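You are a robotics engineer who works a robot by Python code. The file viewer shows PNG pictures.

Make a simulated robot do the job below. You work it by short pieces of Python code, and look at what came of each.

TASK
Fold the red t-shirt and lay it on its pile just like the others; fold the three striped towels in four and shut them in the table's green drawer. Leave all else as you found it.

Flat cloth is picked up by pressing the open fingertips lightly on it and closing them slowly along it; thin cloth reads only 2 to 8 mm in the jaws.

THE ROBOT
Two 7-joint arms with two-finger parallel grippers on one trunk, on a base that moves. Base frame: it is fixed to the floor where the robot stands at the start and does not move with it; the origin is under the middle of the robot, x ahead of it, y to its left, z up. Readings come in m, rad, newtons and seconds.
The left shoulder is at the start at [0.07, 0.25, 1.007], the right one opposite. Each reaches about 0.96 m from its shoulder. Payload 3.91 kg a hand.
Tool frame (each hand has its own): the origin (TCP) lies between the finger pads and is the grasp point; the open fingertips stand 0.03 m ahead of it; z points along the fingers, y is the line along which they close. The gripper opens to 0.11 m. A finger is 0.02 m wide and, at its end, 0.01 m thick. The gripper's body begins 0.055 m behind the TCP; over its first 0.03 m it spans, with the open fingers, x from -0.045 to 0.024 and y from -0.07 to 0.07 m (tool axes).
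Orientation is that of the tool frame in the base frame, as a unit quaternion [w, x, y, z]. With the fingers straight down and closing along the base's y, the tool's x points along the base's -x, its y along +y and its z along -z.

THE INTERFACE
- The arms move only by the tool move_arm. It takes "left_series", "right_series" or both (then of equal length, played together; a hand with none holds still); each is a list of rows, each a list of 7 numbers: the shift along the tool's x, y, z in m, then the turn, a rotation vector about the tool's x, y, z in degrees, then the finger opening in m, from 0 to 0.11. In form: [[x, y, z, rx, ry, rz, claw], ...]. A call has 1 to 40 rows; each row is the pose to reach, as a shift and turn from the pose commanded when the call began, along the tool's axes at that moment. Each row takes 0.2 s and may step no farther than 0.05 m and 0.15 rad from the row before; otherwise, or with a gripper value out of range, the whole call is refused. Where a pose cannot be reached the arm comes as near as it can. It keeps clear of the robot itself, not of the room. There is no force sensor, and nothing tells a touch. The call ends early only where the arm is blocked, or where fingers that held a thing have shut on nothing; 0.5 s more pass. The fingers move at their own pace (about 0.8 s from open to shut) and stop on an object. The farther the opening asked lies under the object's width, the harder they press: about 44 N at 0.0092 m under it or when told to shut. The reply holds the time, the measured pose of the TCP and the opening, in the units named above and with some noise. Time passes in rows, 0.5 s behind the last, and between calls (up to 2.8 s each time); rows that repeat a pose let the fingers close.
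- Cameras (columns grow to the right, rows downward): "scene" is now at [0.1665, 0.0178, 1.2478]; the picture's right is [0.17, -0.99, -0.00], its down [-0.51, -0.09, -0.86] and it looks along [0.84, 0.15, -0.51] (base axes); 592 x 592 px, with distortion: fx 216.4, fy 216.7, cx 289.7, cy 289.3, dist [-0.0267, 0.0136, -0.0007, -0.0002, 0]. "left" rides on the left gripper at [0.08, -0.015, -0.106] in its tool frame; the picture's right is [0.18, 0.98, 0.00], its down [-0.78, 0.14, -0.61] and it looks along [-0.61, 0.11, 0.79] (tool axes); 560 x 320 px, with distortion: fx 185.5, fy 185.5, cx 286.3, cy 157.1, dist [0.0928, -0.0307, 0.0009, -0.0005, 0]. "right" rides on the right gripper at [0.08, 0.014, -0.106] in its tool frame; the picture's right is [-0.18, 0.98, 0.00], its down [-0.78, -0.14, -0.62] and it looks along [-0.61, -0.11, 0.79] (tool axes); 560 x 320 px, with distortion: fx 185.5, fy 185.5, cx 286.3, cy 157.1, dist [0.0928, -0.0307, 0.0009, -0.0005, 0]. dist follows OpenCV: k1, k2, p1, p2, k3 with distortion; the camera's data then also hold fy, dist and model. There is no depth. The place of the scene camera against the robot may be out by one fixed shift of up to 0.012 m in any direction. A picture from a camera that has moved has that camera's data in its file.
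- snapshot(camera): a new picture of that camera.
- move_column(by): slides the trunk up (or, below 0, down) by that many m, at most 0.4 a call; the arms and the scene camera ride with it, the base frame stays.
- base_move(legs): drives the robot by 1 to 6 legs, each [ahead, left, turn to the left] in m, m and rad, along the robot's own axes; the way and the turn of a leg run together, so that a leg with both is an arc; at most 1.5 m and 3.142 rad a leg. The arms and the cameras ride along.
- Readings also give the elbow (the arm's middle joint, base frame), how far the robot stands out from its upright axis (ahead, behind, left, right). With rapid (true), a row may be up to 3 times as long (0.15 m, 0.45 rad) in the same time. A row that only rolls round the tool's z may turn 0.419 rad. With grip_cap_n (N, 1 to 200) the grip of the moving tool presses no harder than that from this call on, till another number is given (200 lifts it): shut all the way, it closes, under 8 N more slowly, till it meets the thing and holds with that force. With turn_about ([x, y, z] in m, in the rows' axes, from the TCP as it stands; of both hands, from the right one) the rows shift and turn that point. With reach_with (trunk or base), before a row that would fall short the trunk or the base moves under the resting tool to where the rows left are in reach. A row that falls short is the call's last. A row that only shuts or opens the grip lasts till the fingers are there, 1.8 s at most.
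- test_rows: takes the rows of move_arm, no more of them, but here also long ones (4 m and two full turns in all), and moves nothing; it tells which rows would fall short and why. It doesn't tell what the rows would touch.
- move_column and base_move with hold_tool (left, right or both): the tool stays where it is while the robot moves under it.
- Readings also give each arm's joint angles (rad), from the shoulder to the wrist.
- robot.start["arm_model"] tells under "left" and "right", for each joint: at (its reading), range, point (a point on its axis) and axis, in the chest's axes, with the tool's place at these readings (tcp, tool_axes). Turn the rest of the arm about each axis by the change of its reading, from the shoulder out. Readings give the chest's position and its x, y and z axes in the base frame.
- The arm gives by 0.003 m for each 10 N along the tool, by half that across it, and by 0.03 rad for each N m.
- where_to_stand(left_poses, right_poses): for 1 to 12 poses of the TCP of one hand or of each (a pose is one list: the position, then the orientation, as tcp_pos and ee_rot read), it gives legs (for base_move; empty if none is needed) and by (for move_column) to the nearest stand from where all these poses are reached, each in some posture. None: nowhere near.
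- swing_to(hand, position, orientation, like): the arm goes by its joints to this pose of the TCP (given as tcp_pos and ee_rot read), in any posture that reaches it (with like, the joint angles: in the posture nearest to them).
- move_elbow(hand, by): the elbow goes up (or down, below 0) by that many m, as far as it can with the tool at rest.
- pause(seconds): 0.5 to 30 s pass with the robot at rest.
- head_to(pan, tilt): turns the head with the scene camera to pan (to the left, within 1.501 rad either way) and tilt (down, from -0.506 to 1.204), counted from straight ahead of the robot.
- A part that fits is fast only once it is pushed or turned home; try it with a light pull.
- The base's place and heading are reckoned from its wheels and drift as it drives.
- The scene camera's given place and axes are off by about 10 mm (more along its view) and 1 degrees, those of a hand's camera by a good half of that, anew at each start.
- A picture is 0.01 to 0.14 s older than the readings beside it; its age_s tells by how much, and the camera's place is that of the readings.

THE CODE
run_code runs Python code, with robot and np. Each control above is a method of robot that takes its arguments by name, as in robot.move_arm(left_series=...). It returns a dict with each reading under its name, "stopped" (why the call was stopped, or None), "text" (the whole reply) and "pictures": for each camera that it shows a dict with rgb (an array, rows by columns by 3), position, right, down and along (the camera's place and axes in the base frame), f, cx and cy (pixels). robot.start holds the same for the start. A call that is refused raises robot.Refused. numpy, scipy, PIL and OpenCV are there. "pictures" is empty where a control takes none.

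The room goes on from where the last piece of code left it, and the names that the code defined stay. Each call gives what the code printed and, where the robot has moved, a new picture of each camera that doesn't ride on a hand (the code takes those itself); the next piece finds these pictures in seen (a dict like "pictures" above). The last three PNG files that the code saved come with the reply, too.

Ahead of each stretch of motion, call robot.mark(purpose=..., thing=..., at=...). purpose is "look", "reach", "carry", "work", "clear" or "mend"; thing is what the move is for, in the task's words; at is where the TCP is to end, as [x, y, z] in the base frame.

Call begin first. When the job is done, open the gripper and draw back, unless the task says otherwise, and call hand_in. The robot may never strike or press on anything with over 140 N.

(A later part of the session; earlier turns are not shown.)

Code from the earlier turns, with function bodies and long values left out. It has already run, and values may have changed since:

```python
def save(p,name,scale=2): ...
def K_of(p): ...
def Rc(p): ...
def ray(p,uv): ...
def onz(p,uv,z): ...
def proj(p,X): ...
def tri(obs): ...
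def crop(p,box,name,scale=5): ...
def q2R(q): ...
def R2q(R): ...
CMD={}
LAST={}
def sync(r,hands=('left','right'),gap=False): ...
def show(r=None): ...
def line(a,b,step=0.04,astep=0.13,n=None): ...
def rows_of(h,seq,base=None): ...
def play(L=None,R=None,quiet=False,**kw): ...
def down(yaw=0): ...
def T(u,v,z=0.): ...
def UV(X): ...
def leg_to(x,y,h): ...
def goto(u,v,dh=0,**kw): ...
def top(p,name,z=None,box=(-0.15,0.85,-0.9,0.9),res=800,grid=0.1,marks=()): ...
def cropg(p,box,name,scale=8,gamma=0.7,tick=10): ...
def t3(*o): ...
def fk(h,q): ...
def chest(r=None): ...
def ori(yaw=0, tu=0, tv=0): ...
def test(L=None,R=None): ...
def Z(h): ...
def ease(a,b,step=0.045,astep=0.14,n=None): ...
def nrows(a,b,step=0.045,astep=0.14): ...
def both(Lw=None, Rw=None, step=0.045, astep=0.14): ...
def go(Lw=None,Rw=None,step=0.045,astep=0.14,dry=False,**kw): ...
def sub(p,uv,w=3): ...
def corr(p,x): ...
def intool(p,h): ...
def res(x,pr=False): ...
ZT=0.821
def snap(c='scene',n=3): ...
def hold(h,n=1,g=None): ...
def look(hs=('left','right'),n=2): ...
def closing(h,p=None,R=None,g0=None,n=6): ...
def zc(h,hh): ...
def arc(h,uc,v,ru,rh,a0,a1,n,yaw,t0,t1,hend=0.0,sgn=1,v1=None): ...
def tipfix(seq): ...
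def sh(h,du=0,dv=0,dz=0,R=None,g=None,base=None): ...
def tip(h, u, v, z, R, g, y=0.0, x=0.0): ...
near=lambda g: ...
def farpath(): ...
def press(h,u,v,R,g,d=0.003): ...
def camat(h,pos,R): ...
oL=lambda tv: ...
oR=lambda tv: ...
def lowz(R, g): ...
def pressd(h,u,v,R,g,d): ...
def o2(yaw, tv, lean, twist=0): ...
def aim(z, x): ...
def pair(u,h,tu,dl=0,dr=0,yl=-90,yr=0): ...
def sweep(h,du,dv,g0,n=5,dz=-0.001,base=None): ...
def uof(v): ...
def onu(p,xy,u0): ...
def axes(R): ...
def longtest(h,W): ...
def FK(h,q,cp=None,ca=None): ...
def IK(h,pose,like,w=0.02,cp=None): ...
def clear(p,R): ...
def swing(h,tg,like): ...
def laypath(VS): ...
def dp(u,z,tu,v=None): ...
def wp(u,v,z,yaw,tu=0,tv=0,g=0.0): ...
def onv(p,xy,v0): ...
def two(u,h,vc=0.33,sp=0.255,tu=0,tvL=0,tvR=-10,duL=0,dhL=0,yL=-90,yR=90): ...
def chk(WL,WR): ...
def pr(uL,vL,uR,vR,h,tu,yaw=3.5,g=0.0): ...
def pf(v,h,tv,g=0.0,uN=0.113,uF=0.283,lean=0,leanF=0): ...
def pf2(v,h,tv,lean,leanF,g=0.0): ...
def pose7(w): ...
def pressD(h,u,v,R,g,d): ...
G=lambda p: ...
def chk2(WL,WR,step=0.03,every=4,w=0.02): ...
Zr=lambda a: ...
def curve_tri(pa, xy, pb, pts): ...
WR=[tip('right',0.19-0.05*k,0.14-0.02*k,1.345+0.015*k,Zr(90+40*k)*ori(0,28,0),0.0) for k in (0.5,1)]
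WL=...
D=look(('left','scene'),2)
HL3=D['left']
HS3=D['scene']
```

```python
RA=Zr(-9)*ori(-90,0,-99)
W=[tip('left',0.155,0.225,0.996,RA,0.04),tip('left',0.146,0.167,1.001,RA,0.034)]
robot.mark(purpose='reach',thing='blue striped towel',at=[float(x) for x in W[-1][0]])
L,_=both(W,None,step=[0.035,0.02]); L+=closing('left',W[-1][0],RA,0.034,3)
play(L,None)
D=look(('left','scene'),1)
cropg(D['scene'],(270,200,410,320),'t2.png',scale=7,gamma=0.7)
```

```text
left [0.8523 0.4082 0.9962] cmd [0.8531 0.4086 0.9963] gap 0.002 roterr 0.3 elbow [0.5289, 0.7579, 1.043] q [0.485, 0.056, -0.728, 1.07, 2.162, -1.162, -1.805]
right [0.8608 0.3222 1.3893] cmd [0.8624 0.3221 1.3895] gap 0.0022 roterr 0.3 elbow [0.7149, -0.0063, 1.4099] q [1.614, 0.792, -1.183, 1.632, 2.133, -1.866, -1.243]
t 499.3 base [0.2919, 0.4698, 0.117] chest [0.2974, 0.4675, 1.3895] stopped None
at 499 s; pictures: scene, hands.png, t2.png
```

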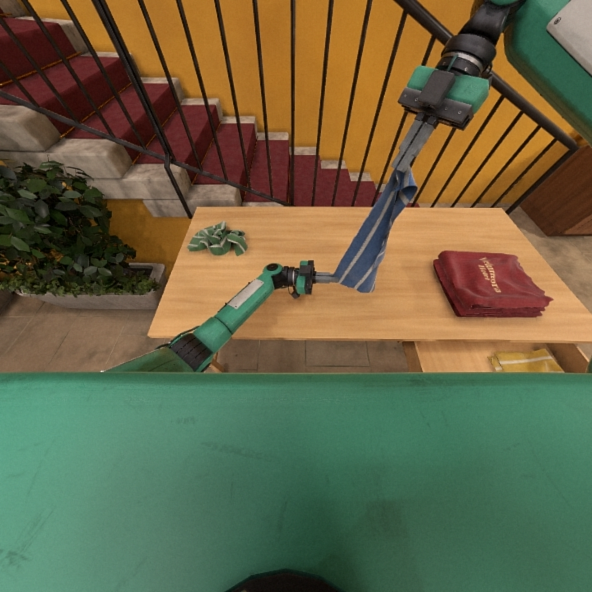

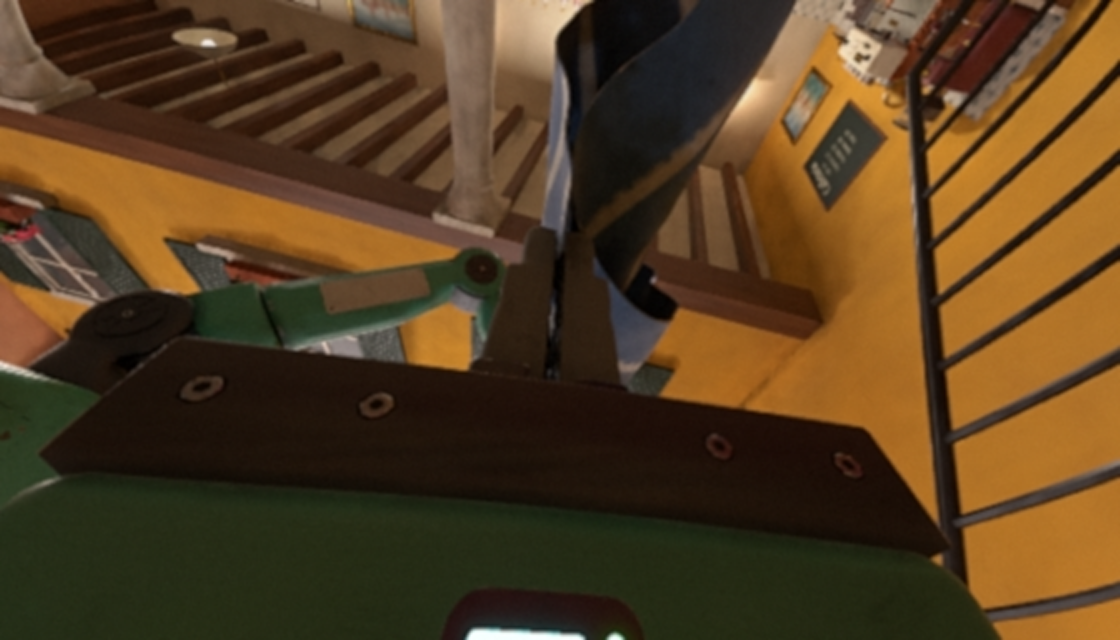

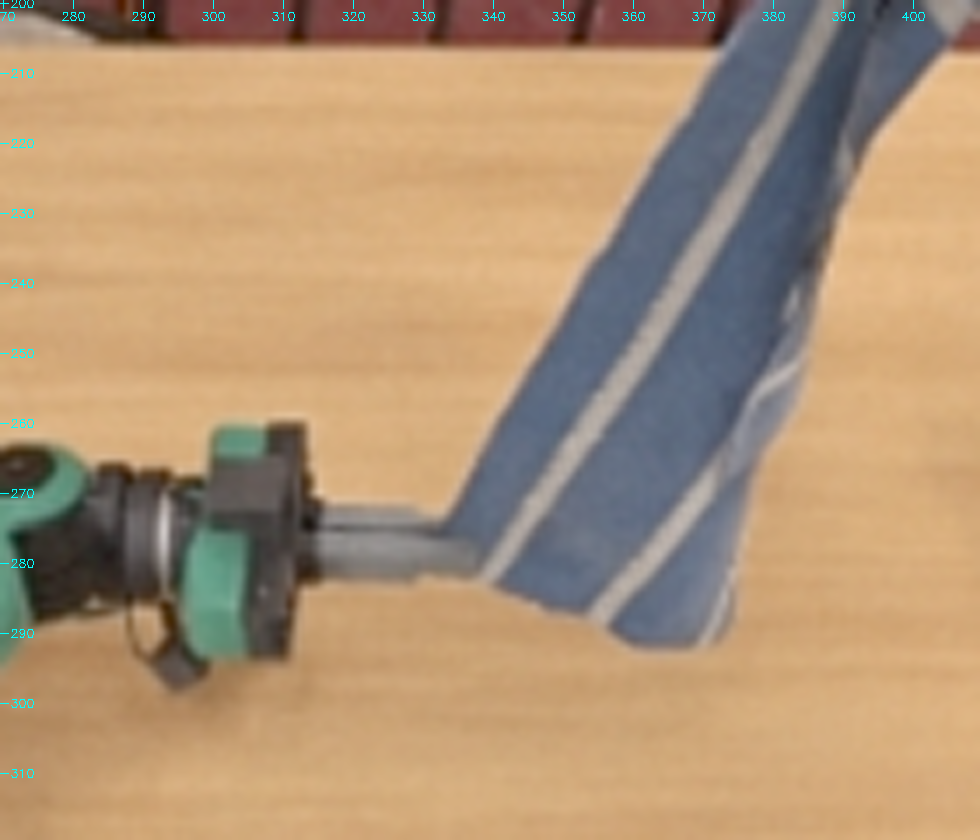

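```python
WL=[tip('left',0.13,0.30,1.06,Zr(-5)*ori(-90,0,-65),0.0),tip('left',0.11,0.42,1.14,Zr(-2)*ori(-90,0,-32),0.0),tip('left',0.09,0.505,1.20,ori(-90,0,-5),0.0)]
WR=[tip('right',0.125,0.125,1.32,Zr(147)*ori(0,19,0),0.0),tip('right',0.11,0.14,1.26,Zr(164)*ori(0,10,0),0.0),tip('right',0.09,0.155,1.20,Zr(179)*ori(0,0,0),0.0)]
chk2(WL,WR); go(WL,WR,dry=True)
robot.mark(purpose='work',thing='blue striped towel',at=[float(x) for x in WL[-1][0]])
go(WL,WR,step=0.035)
D=look(('left','right','scene'),1)
cropg(D['scene'],(180,160,440,370),'t2.png',scale=4,gamma=0.7)
```

```text
l 3 [ 0.56  0.4  -0.86  1.55  1.88 -0.96 -1.29] 0.0 [-0.12  0.72  1.08]
l 7 [ 0.76  0.66 -0.95  1.87  1.59 -1.09 -0.78] 0.0 [-0.09  0.81  1.16]
l 11 [ 1.03  0.79 -1.    2.04  1.5  -1.48 -0.46] 0.0 [-0.07  0.84  1.25]
l 14 [ 1.22  0.8  -1.07  2.1   1.51 -1.82 -0.33] 0.0 [-0.05  0.85  1.3 ]
r 3 [ 1.59  0.77 -1.21  1.68  2.04 -1.9  -1.4 ] 0.0 [-0.03 -0.19  1.4 ]
r 7 [ 1.56  0.75 -1.24  1.79  1.92 -1.89 -1.56] 0.0 [-0.03 -0.19  1.39]
r 11 [ 1.51  0.75 -1.28  1.93  1.75 -1.83 -1.72] 0.0 [-0.03 -0.19  1.38]
r 14 [ 1.45  0.76 -1.33  2.07  1.57 -1.75 -1.83] 0.0 [-0.03 -0.19  1.36]
every row is in reach
left [0.754  0.7099 1.2297] cmd [0.7538 0.7099 1.2299] gap 0.002 roterr 0.2 elbow [0.5738, 1.0341, 1.3119] q [1.267, 0.813, -1.115, 2.107, 1.532, -1.791, -0.325]
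right [0.7969 0.3606 1.2332] cmd [0.7981 0.3601 1.233 ] gap 0.0022 roterr 0.2 elbow [0.718, -0.0021, 1.3881] q [1.56, 0.782, -1.456, 2.086, 1.614, -1.665, -1.826]
t 503.2 base [0.2919, 0.4698, 0.117] chest [0.2968, 0.4692, 1.3889] stopped None
at 504 s; pictures: scene, hands.png, t2.png
```

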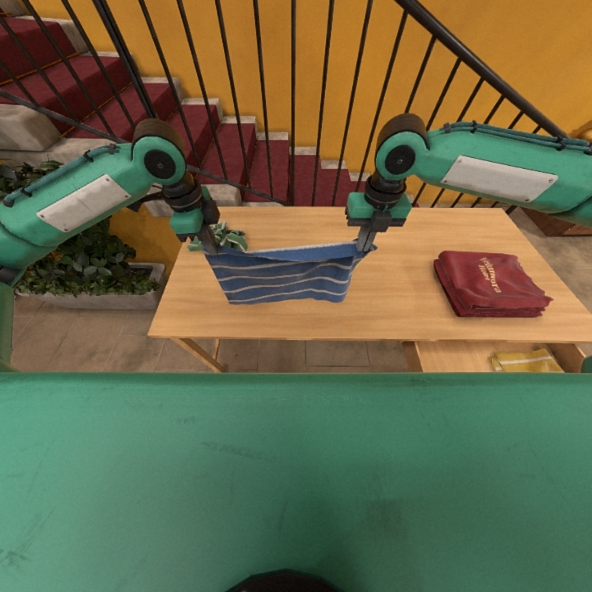

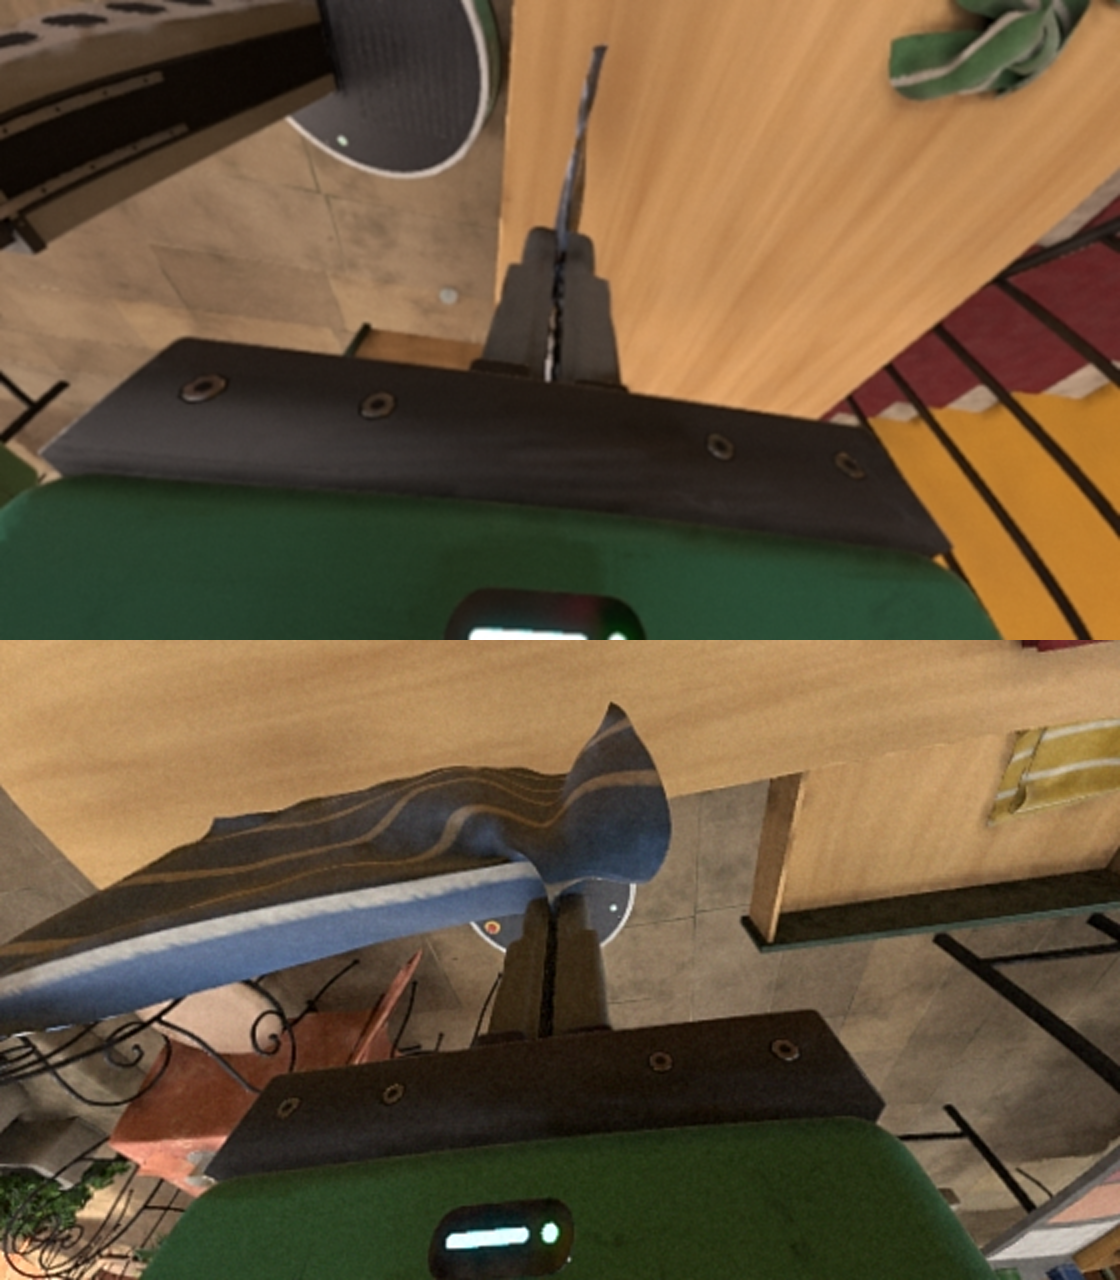

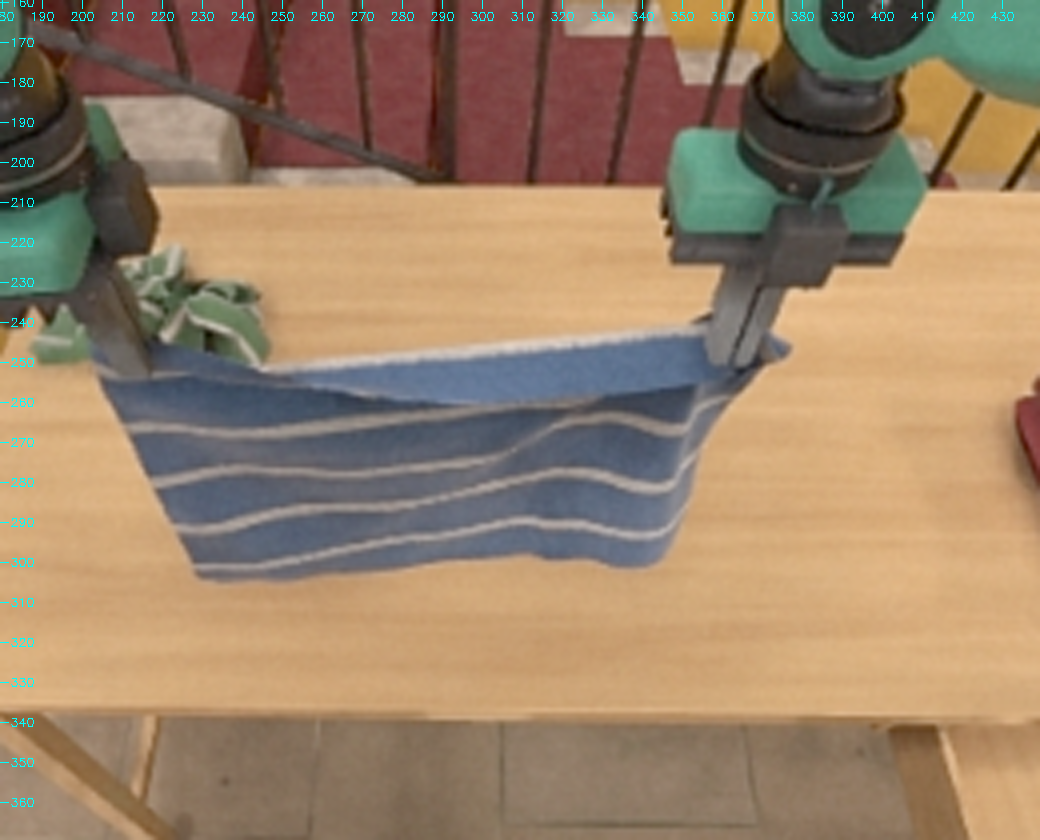

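```python
def bl(u,h,dv=0,tu=0,yR=155,tuR=0,sp=0.352):
    return tip('left',u,0.31+dv+sp/2,ZT+h,ori(-90,tu,-5),0.0),tip('right',u,0.31+dv-sp/2,ZT+h,ori(yR,tuR,0),0.0)
S=[bl(0.0,0.35,0.0,yR=165),bl(-0.06,0.31,-0.02,yR=150),bl(-0.065,0.245,-0.03,yR=145),bl(0.0,0.235,0.0,yR=145),bl(0.04,0.225,0.015,yR=150)]
WL,WR=[s[0] for s in S],[s[1] for s in S]
chk2(WL,WR); go(WL,WR,dry=True)
```

```text
l 3 [ 1.19  0.83 -1.15  2.35  1.49 -1.76 -0.1 ] 0.0 [-0.06  0.86  1.29]
l 7 [ 1.06  0.78 -1.28  2.49  1.29 -1.71  0.05] 0.0 [-0.06  0.84  1.25]
l 11 [ 1.    0.84 -1.33  2.35  1.18 -1.61 -0.12] 0.0 [-0.08  0.86  1.24]
l 14 [ 1.02  0.87 -1.31  2.19  1.21 -1.55 -0.3 ] 0.0 [-0.09  0.87  1.25]
r 3 [ 1.51  0.91 -1.48  2.35  1.57 -1.62 -1.45] 0.0 [-0.07 -0.23  1.37]
r 7 [ 1.34  1.02 -1.54  2.49  1.38 -1.57 -1.12] 0.066 [-0.11 -0.25  1.34]
r 11 [ 1.25  0.95 -1.58  2.37  1.24 -1.51 -1.11] 0.0 [-0.09 -0.24  1.31]
r 14 [ 1.26  0.83 -1.58  2.17  1.27 -1.49 -1.27] 0.0 [-0.06 -0.21  1.3 ]
right hand would fall short: row 5 (row 5: joint 4 at its end (1 is at the shoulder); short by 0.007 m and 0.017 rad; another posture of the arm reaches the last pose; with reach_with the robot looks for a place from which the rows are in reach)
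at 506 s; pictures: scene
```

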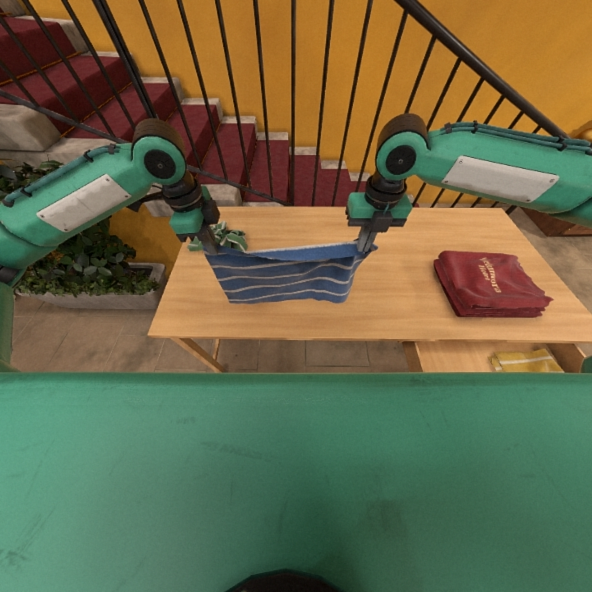

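```python
S=[bl(0.0,0.35,0.0,-3,165,-6),bl(-0.065,0.31,-0.01,-8,150,-14),bl(-0.07,0.245,-0.02,-10,145,-16),bl(0.0,0.235,0.01,-8,145,-14),bl(0.04,0.225,0.025,-8,150,-14)]
WL,WR=[s[0] for s in S],[s[1] for s in S]
r=go(WL,WR,dry=True)
if 'every' in r['text']:
    robot.mark(purpose='work',thing='blue striped towel',at=[float(x) for x in WL[-1][0]])
    go(WL,WR,step=[0.035,0.03,0.025,0.02,0.02])
    D=look(('left','right','scene'),1)
    cropg(D['scene'],(180,190,440,380),'t2.png',scale=4,gamma=0.7)
```

```text
every row is in reach
left [0.7068 0.7096 1.0753] cmd [0.7076 0.7101 1.0756] gap 0.002 roterr 0.6 elbow [0.5301, 1.0441, 1.2499] q [1.019, 0.867, -1.278, 2.115, 1.365, -1.592, -0.377]
right [0.7532 0.3596 1.078 ] cmd [0.7552 0.3587 1.0781] gap 0.0022 roterr 0.2 elbow [0.7141, 0.0051, 1.309] q [1.309, 0.757, -1.604, 2.025, 1.536, -1.536, -1.358]
t 509.9 base [0.2919, 0.4698, 0.117] chest [0.2973, 0.4697, 1.3885] stopped None
at 511 s; pictures: scene, hands.png, t2.png
```

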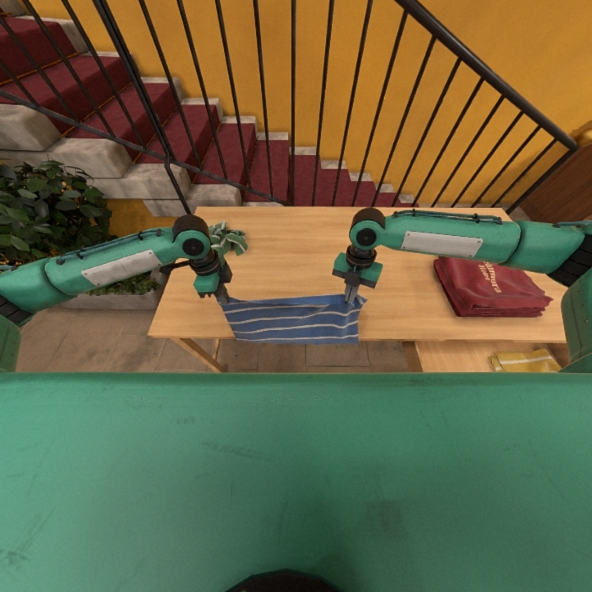

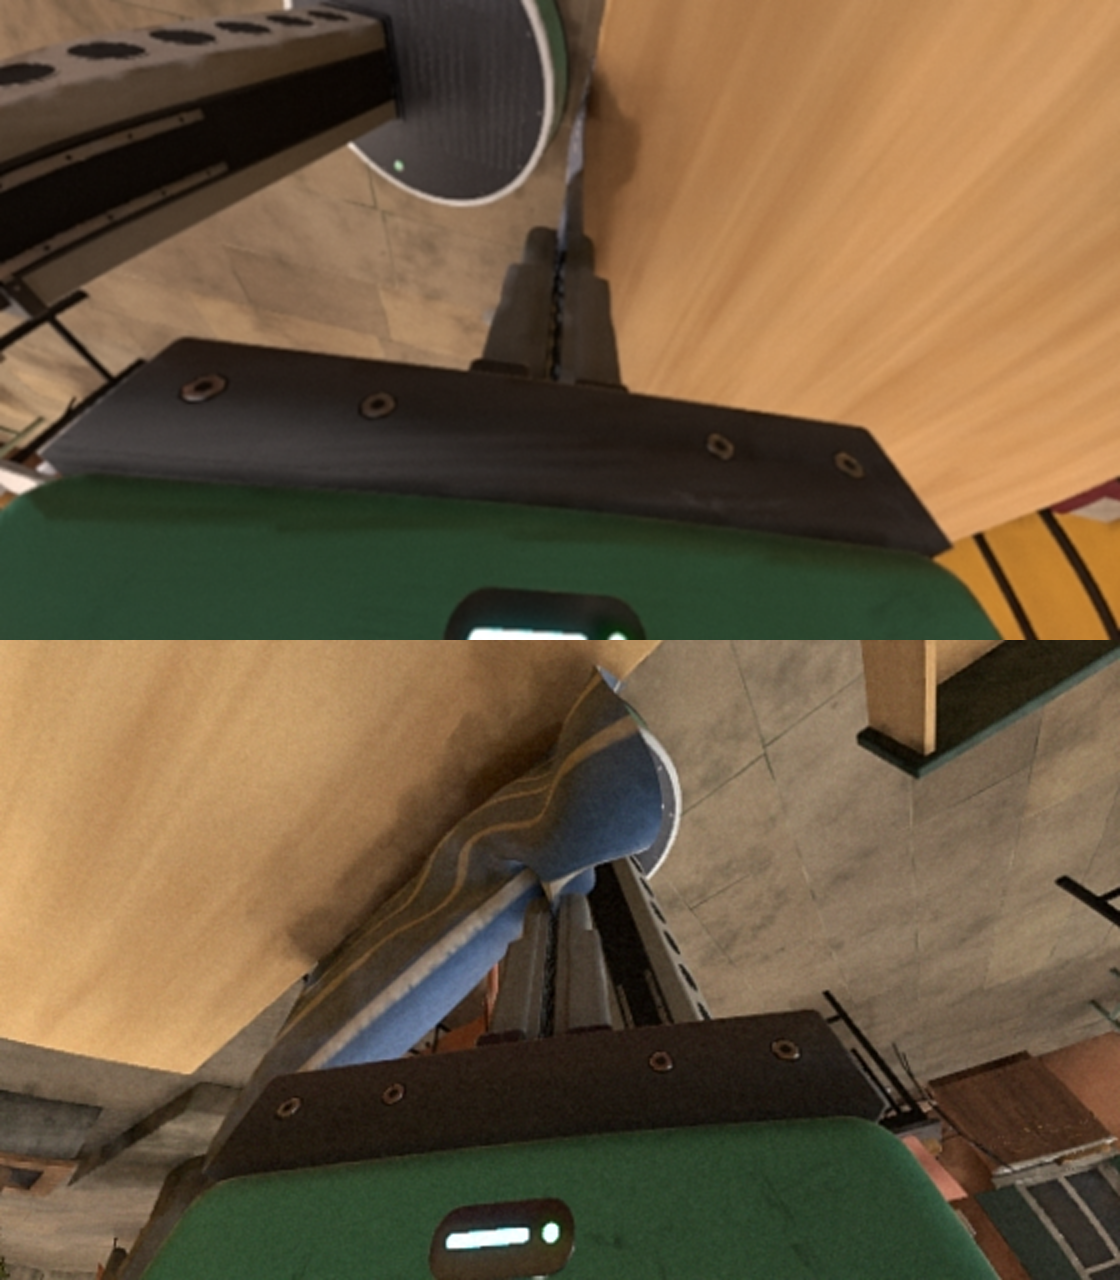

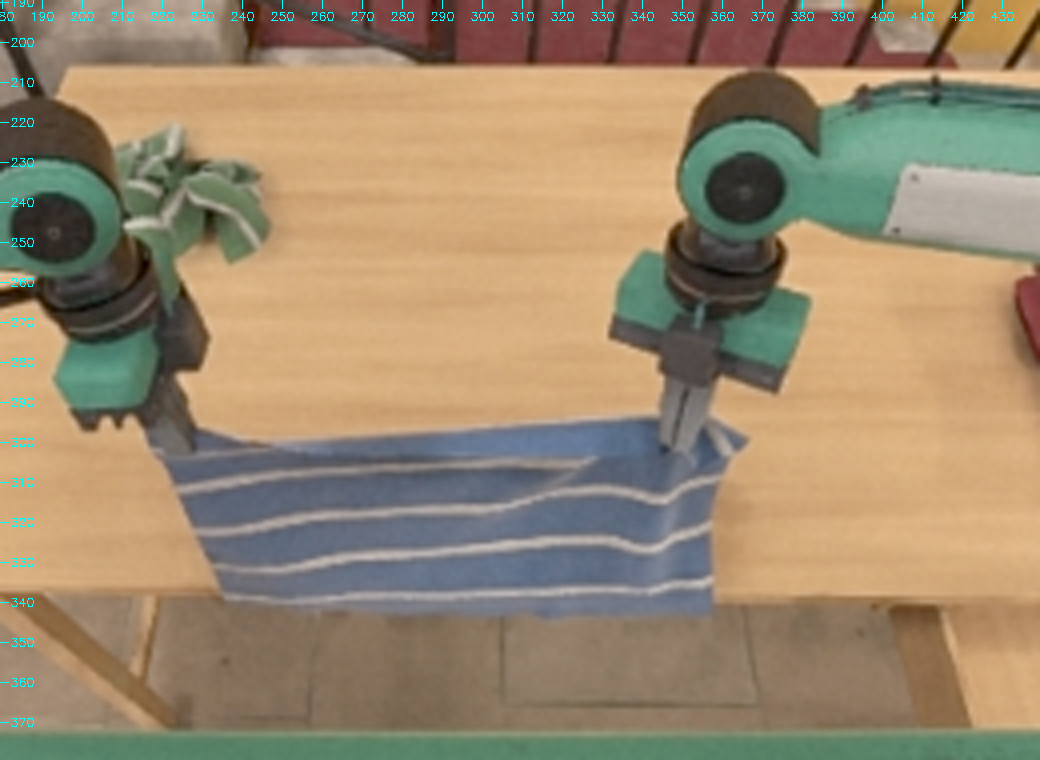

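```python
S=[bl(0.12,0.18,0.03,-10,155,-16),bl(0.20,0.14,0.035,-14,160,-18),bl(0.26,0.12,0.035,-16,165,-18),bl(0.30,0.115,0.035,-16,168,-16)]
WL,WR=[s[0] for s in S],[s[1] for s in S]
r=go(WL,WR,dry=True)
if 'every' in r['text']:
    robot.mark(purpose='work',thing='blue striped towel',at=[float(x) for x in WL[-1][0]])
    go(WL,WR,step=0.025)
    D=look(('left','right','scene'),2)
    top(G(D['scene']),'t1.png',box=(-0.05,0.45,0.0,0.7),res=1600,grid=0.05)
    top(G(D['left']),'t2.png',z=ZT+0.003,box=(-0.05,0.45,0.0,0.7),res=1600,grid=0.05)
```

```text
every row is in reach
left [0.9687 0.7527 0.9648] cmd [0.9683 0.7532 0.9647] gap 0.002 roterr 0.1 elbow [0.6661, 0.877, 1.23] q [1.129, 0.328, -1.29, 0.806, 1.377, -1.585, -1.126]
right [1.012  0.4019 0.9684] cmd [1.0129 0.4014 0.9678] gap 0.0022 roterr 0.4 elbow [0.7699, 0.2022, 1.2641] q [1.248, 0.229, -1.59, 0.761, 1.555, -1.518, -2.409]
t 514.0 base [0.2919, 0.4698, 0.117] chest [0.2983, 0.4699, 1.3892] stopped None
at 515 s; pictures: scene, hands.png, t1.png, t2.png
```

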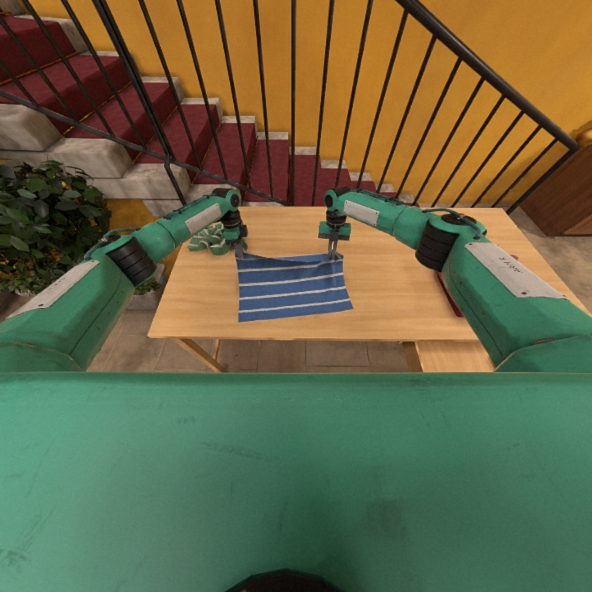

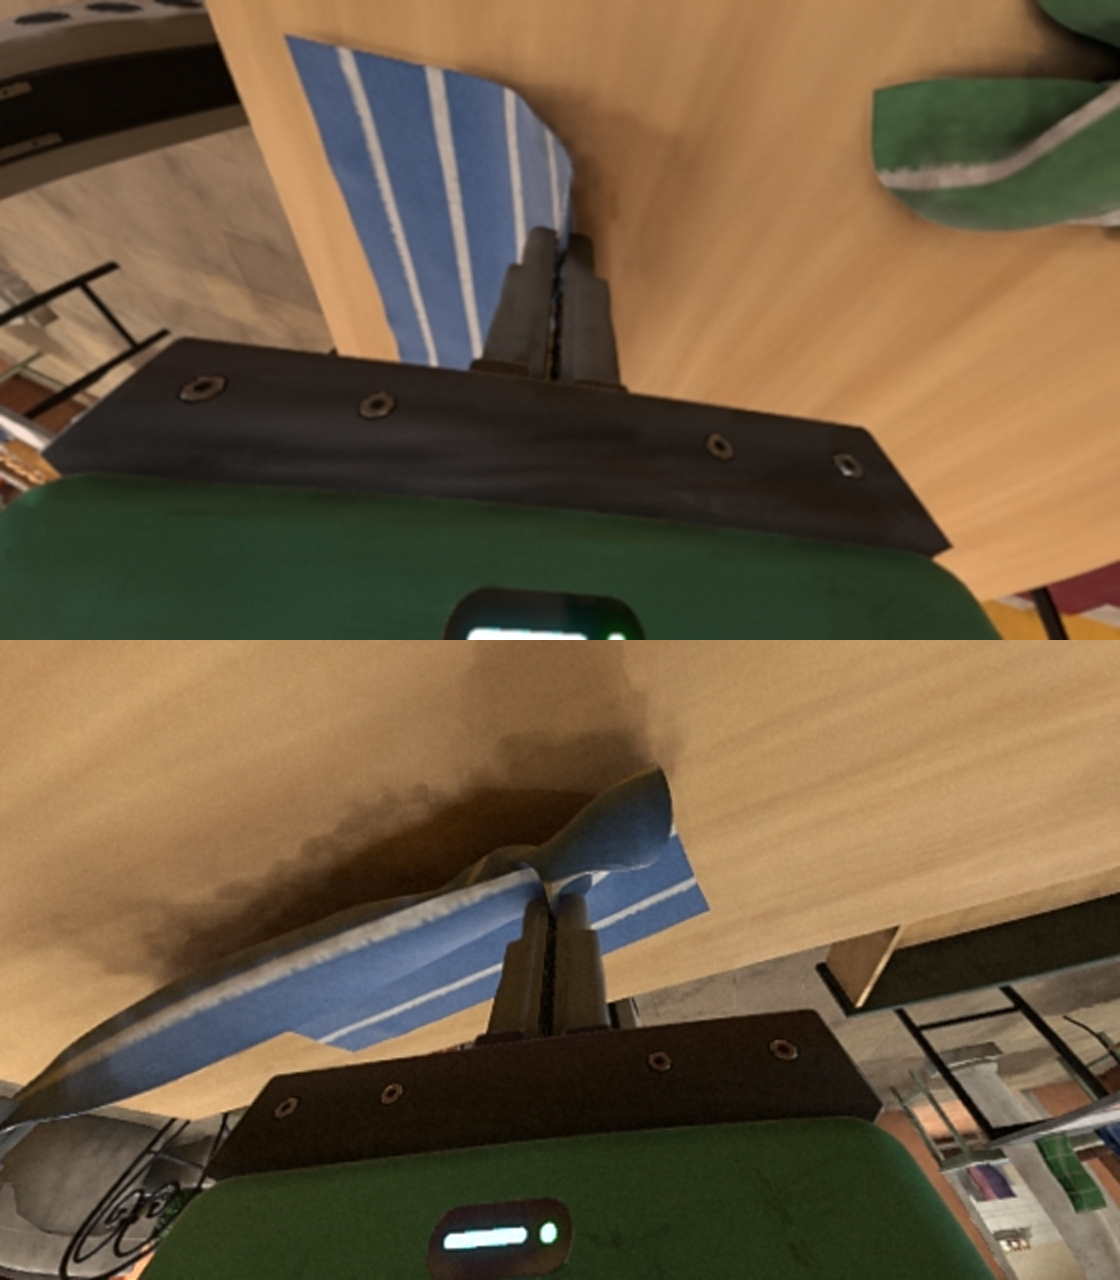

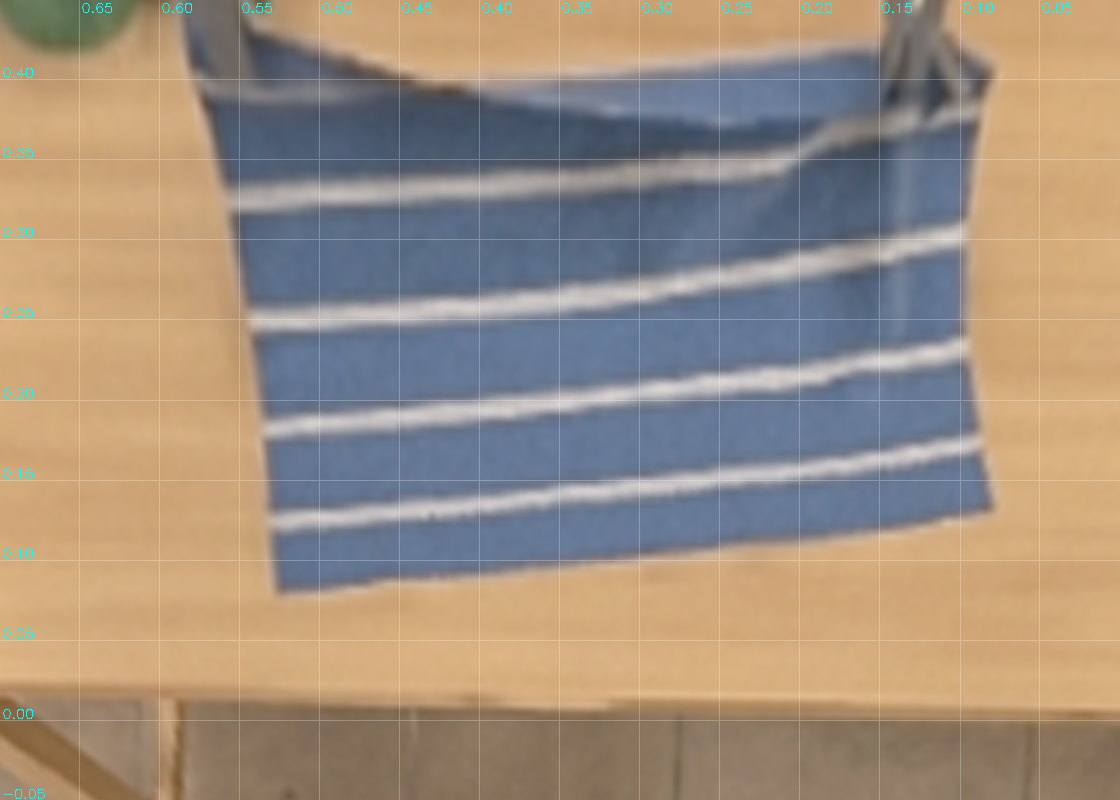

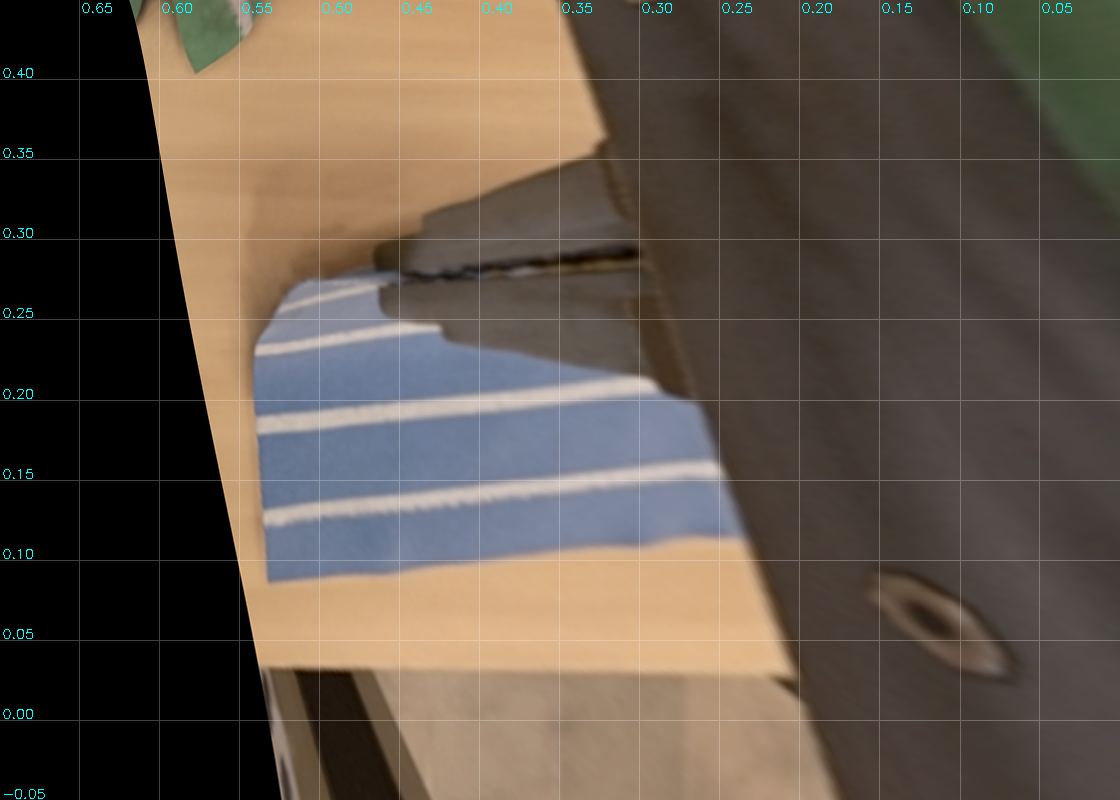

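```python
print(UV(onz(D['right'],[(354.5,135)],ZT+0.003)[0]),UV(onz(D['left'],[(142.5,17.5)],ZT+0.003)[0]))
def fb(uL,vL,uR,vR,h,tuL,tuR,yaw,yR,hR=None):
    return tip('left',uL,vL,ZT+h,Zr(yaw)*ori(-90,tuL,-4),0.0),tip('right',uR,vR,ZT+(h if hR is None else hR),Zr(yaw)*ori(yR,tuR,0),0.0)
S=[fb(0.25,0.518,0.268,0.167,0.118,0,-12,2,173),fb(0.19,0.515,0.213,0.164,0.098,18,-5,4,177),fb(0.14,0.512,0.163,0.161,0.058,34,2,6,179),fb(0.115,0.51,0.138,0.159,0.026,43,4,6,179)]
WL,WR=[s[0] for s in S],[s[1] for s in S]
r=go(WL,WR,dry=True)
if 'every' in r['text']:
    robot.mark(purpose='work',thing='blue striped towel',at=[float(x) for x in WL[-1][0]])
    go(WL,WR,step=0.025)
    D=look(('left','right','scene'),2)
    top(G(D['scene']),'t1.png',box=(-0.05,0.45,0.0,0.7),res=1600,grid=0.05)
```

```text
[0.1251 0.0837 0.824 ] [0.0868 0.5322 0.824 ]
every row is in reach
left [0.7573 0.7128 0.8692] cmd [0.758  0.7126 0.8689] gap 0.002 roterr 0.5 elbow [0.4699, 1.005, 1.138] q [0.592, 0.761, -1.496, 1.901, -0.119, -1.147, 0.099]
right [0.8421 0.3693 0.8801] cmd [0.8432 0.3696 0.8799] gap 0.0022 roterr 0.2 elbow [0.7138, 0.0521, 1.233] q [1.103, 0.613, -1.78, 1.637, 1.049, -1.112, -2.04]
t 517.4 base [0.2919, 0.4698, 0.117] chest [0.2964, 0.4693, 1.3885] stopped None
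at 517 s; pictures: scene, hands.png, t1.png
```

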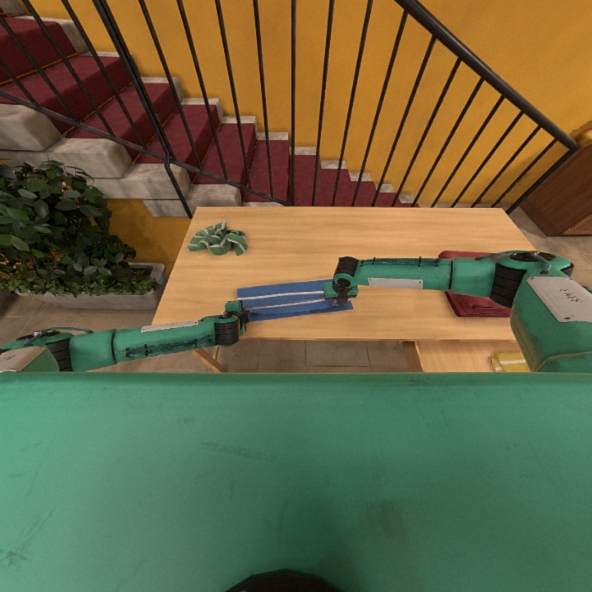

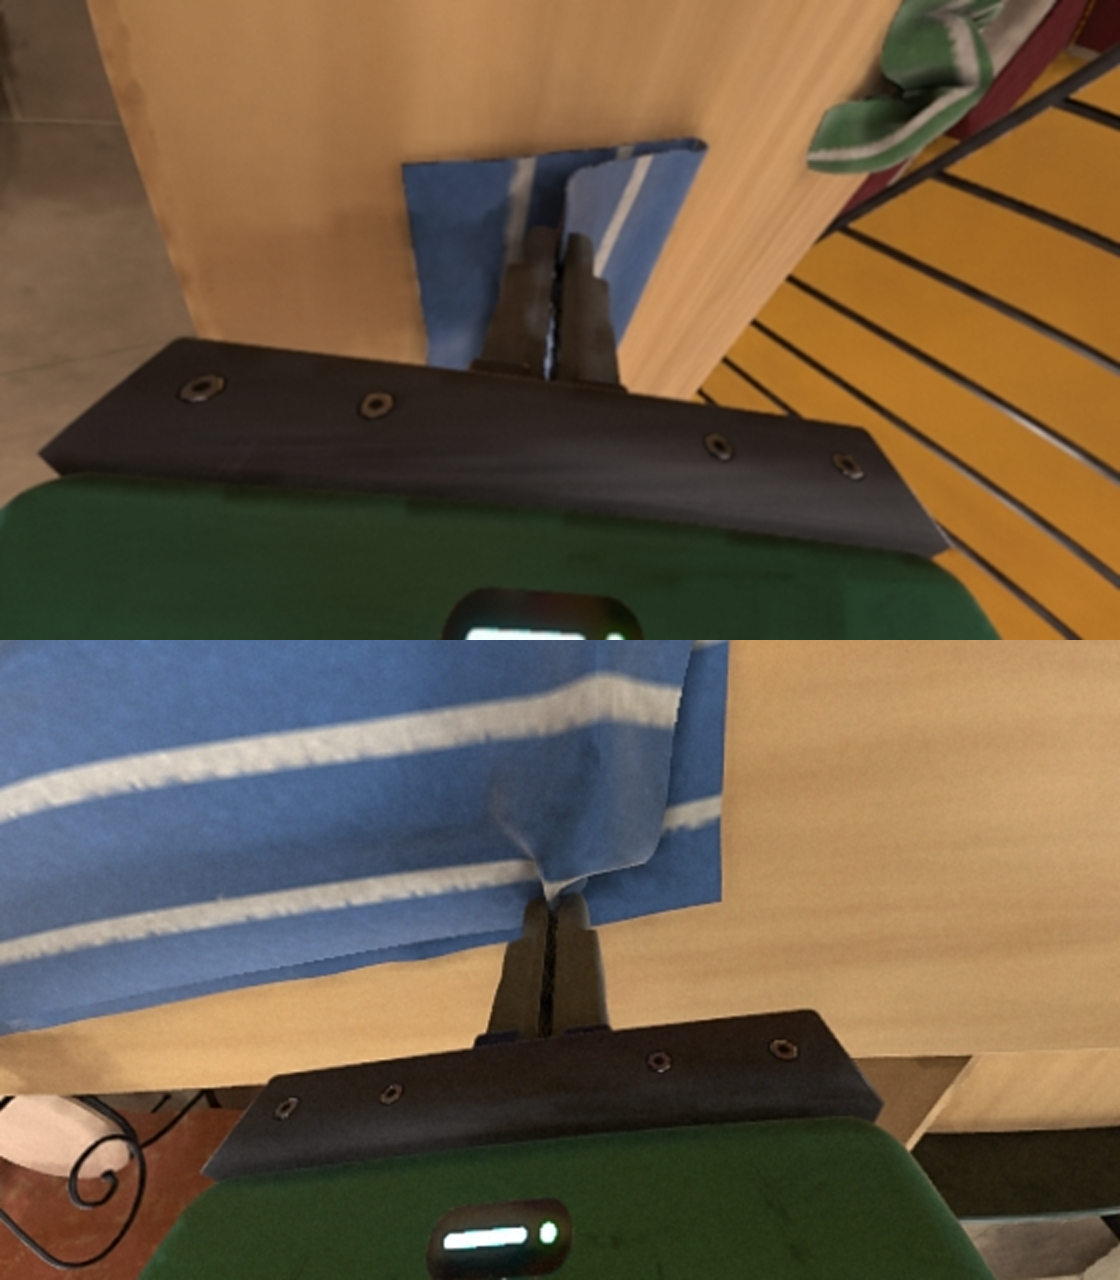

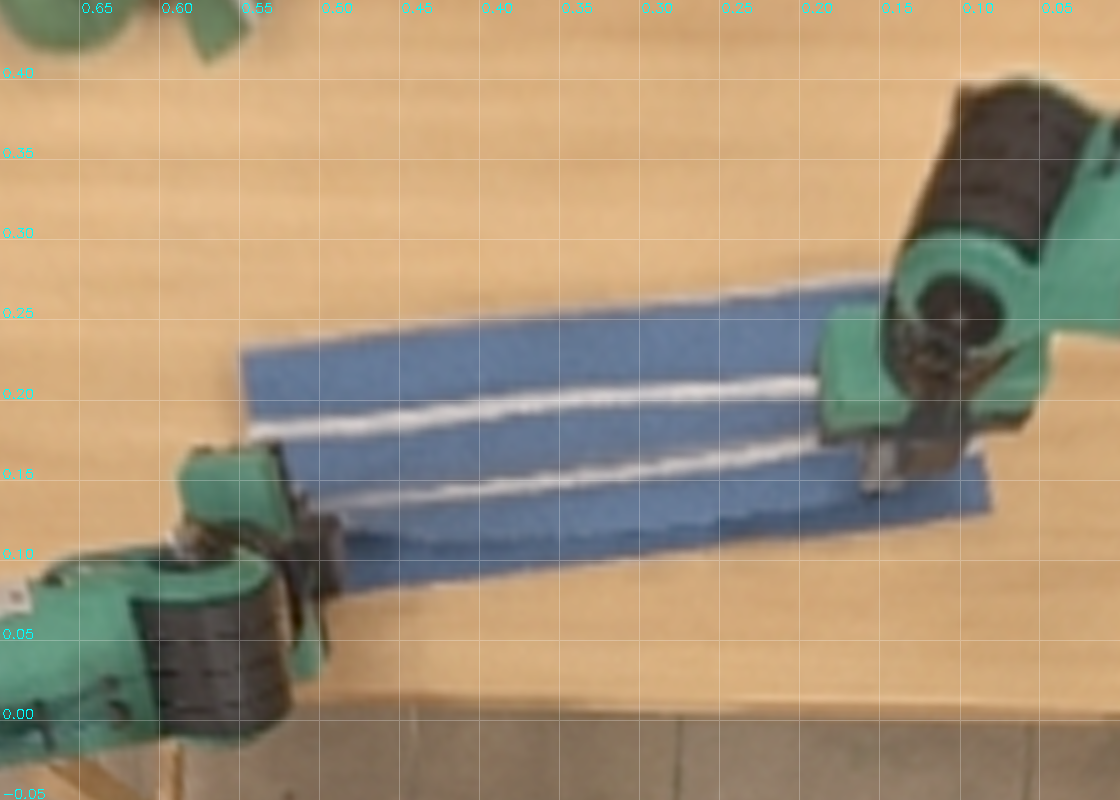

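```python
cropg(D['right'],(220,10,380,160),'t1.png',scale=7,gamma=0.6)
cropg(D['left'],(190,60,370,190),'t2.png',scale=6,gamma=0.6)
cropg(D['scene'],(310,255,380,320),'t3.png',scale=12,gamma=0.6)
```

```text
at 517 s; pictures: t1.png, t2.png, t3.png
```

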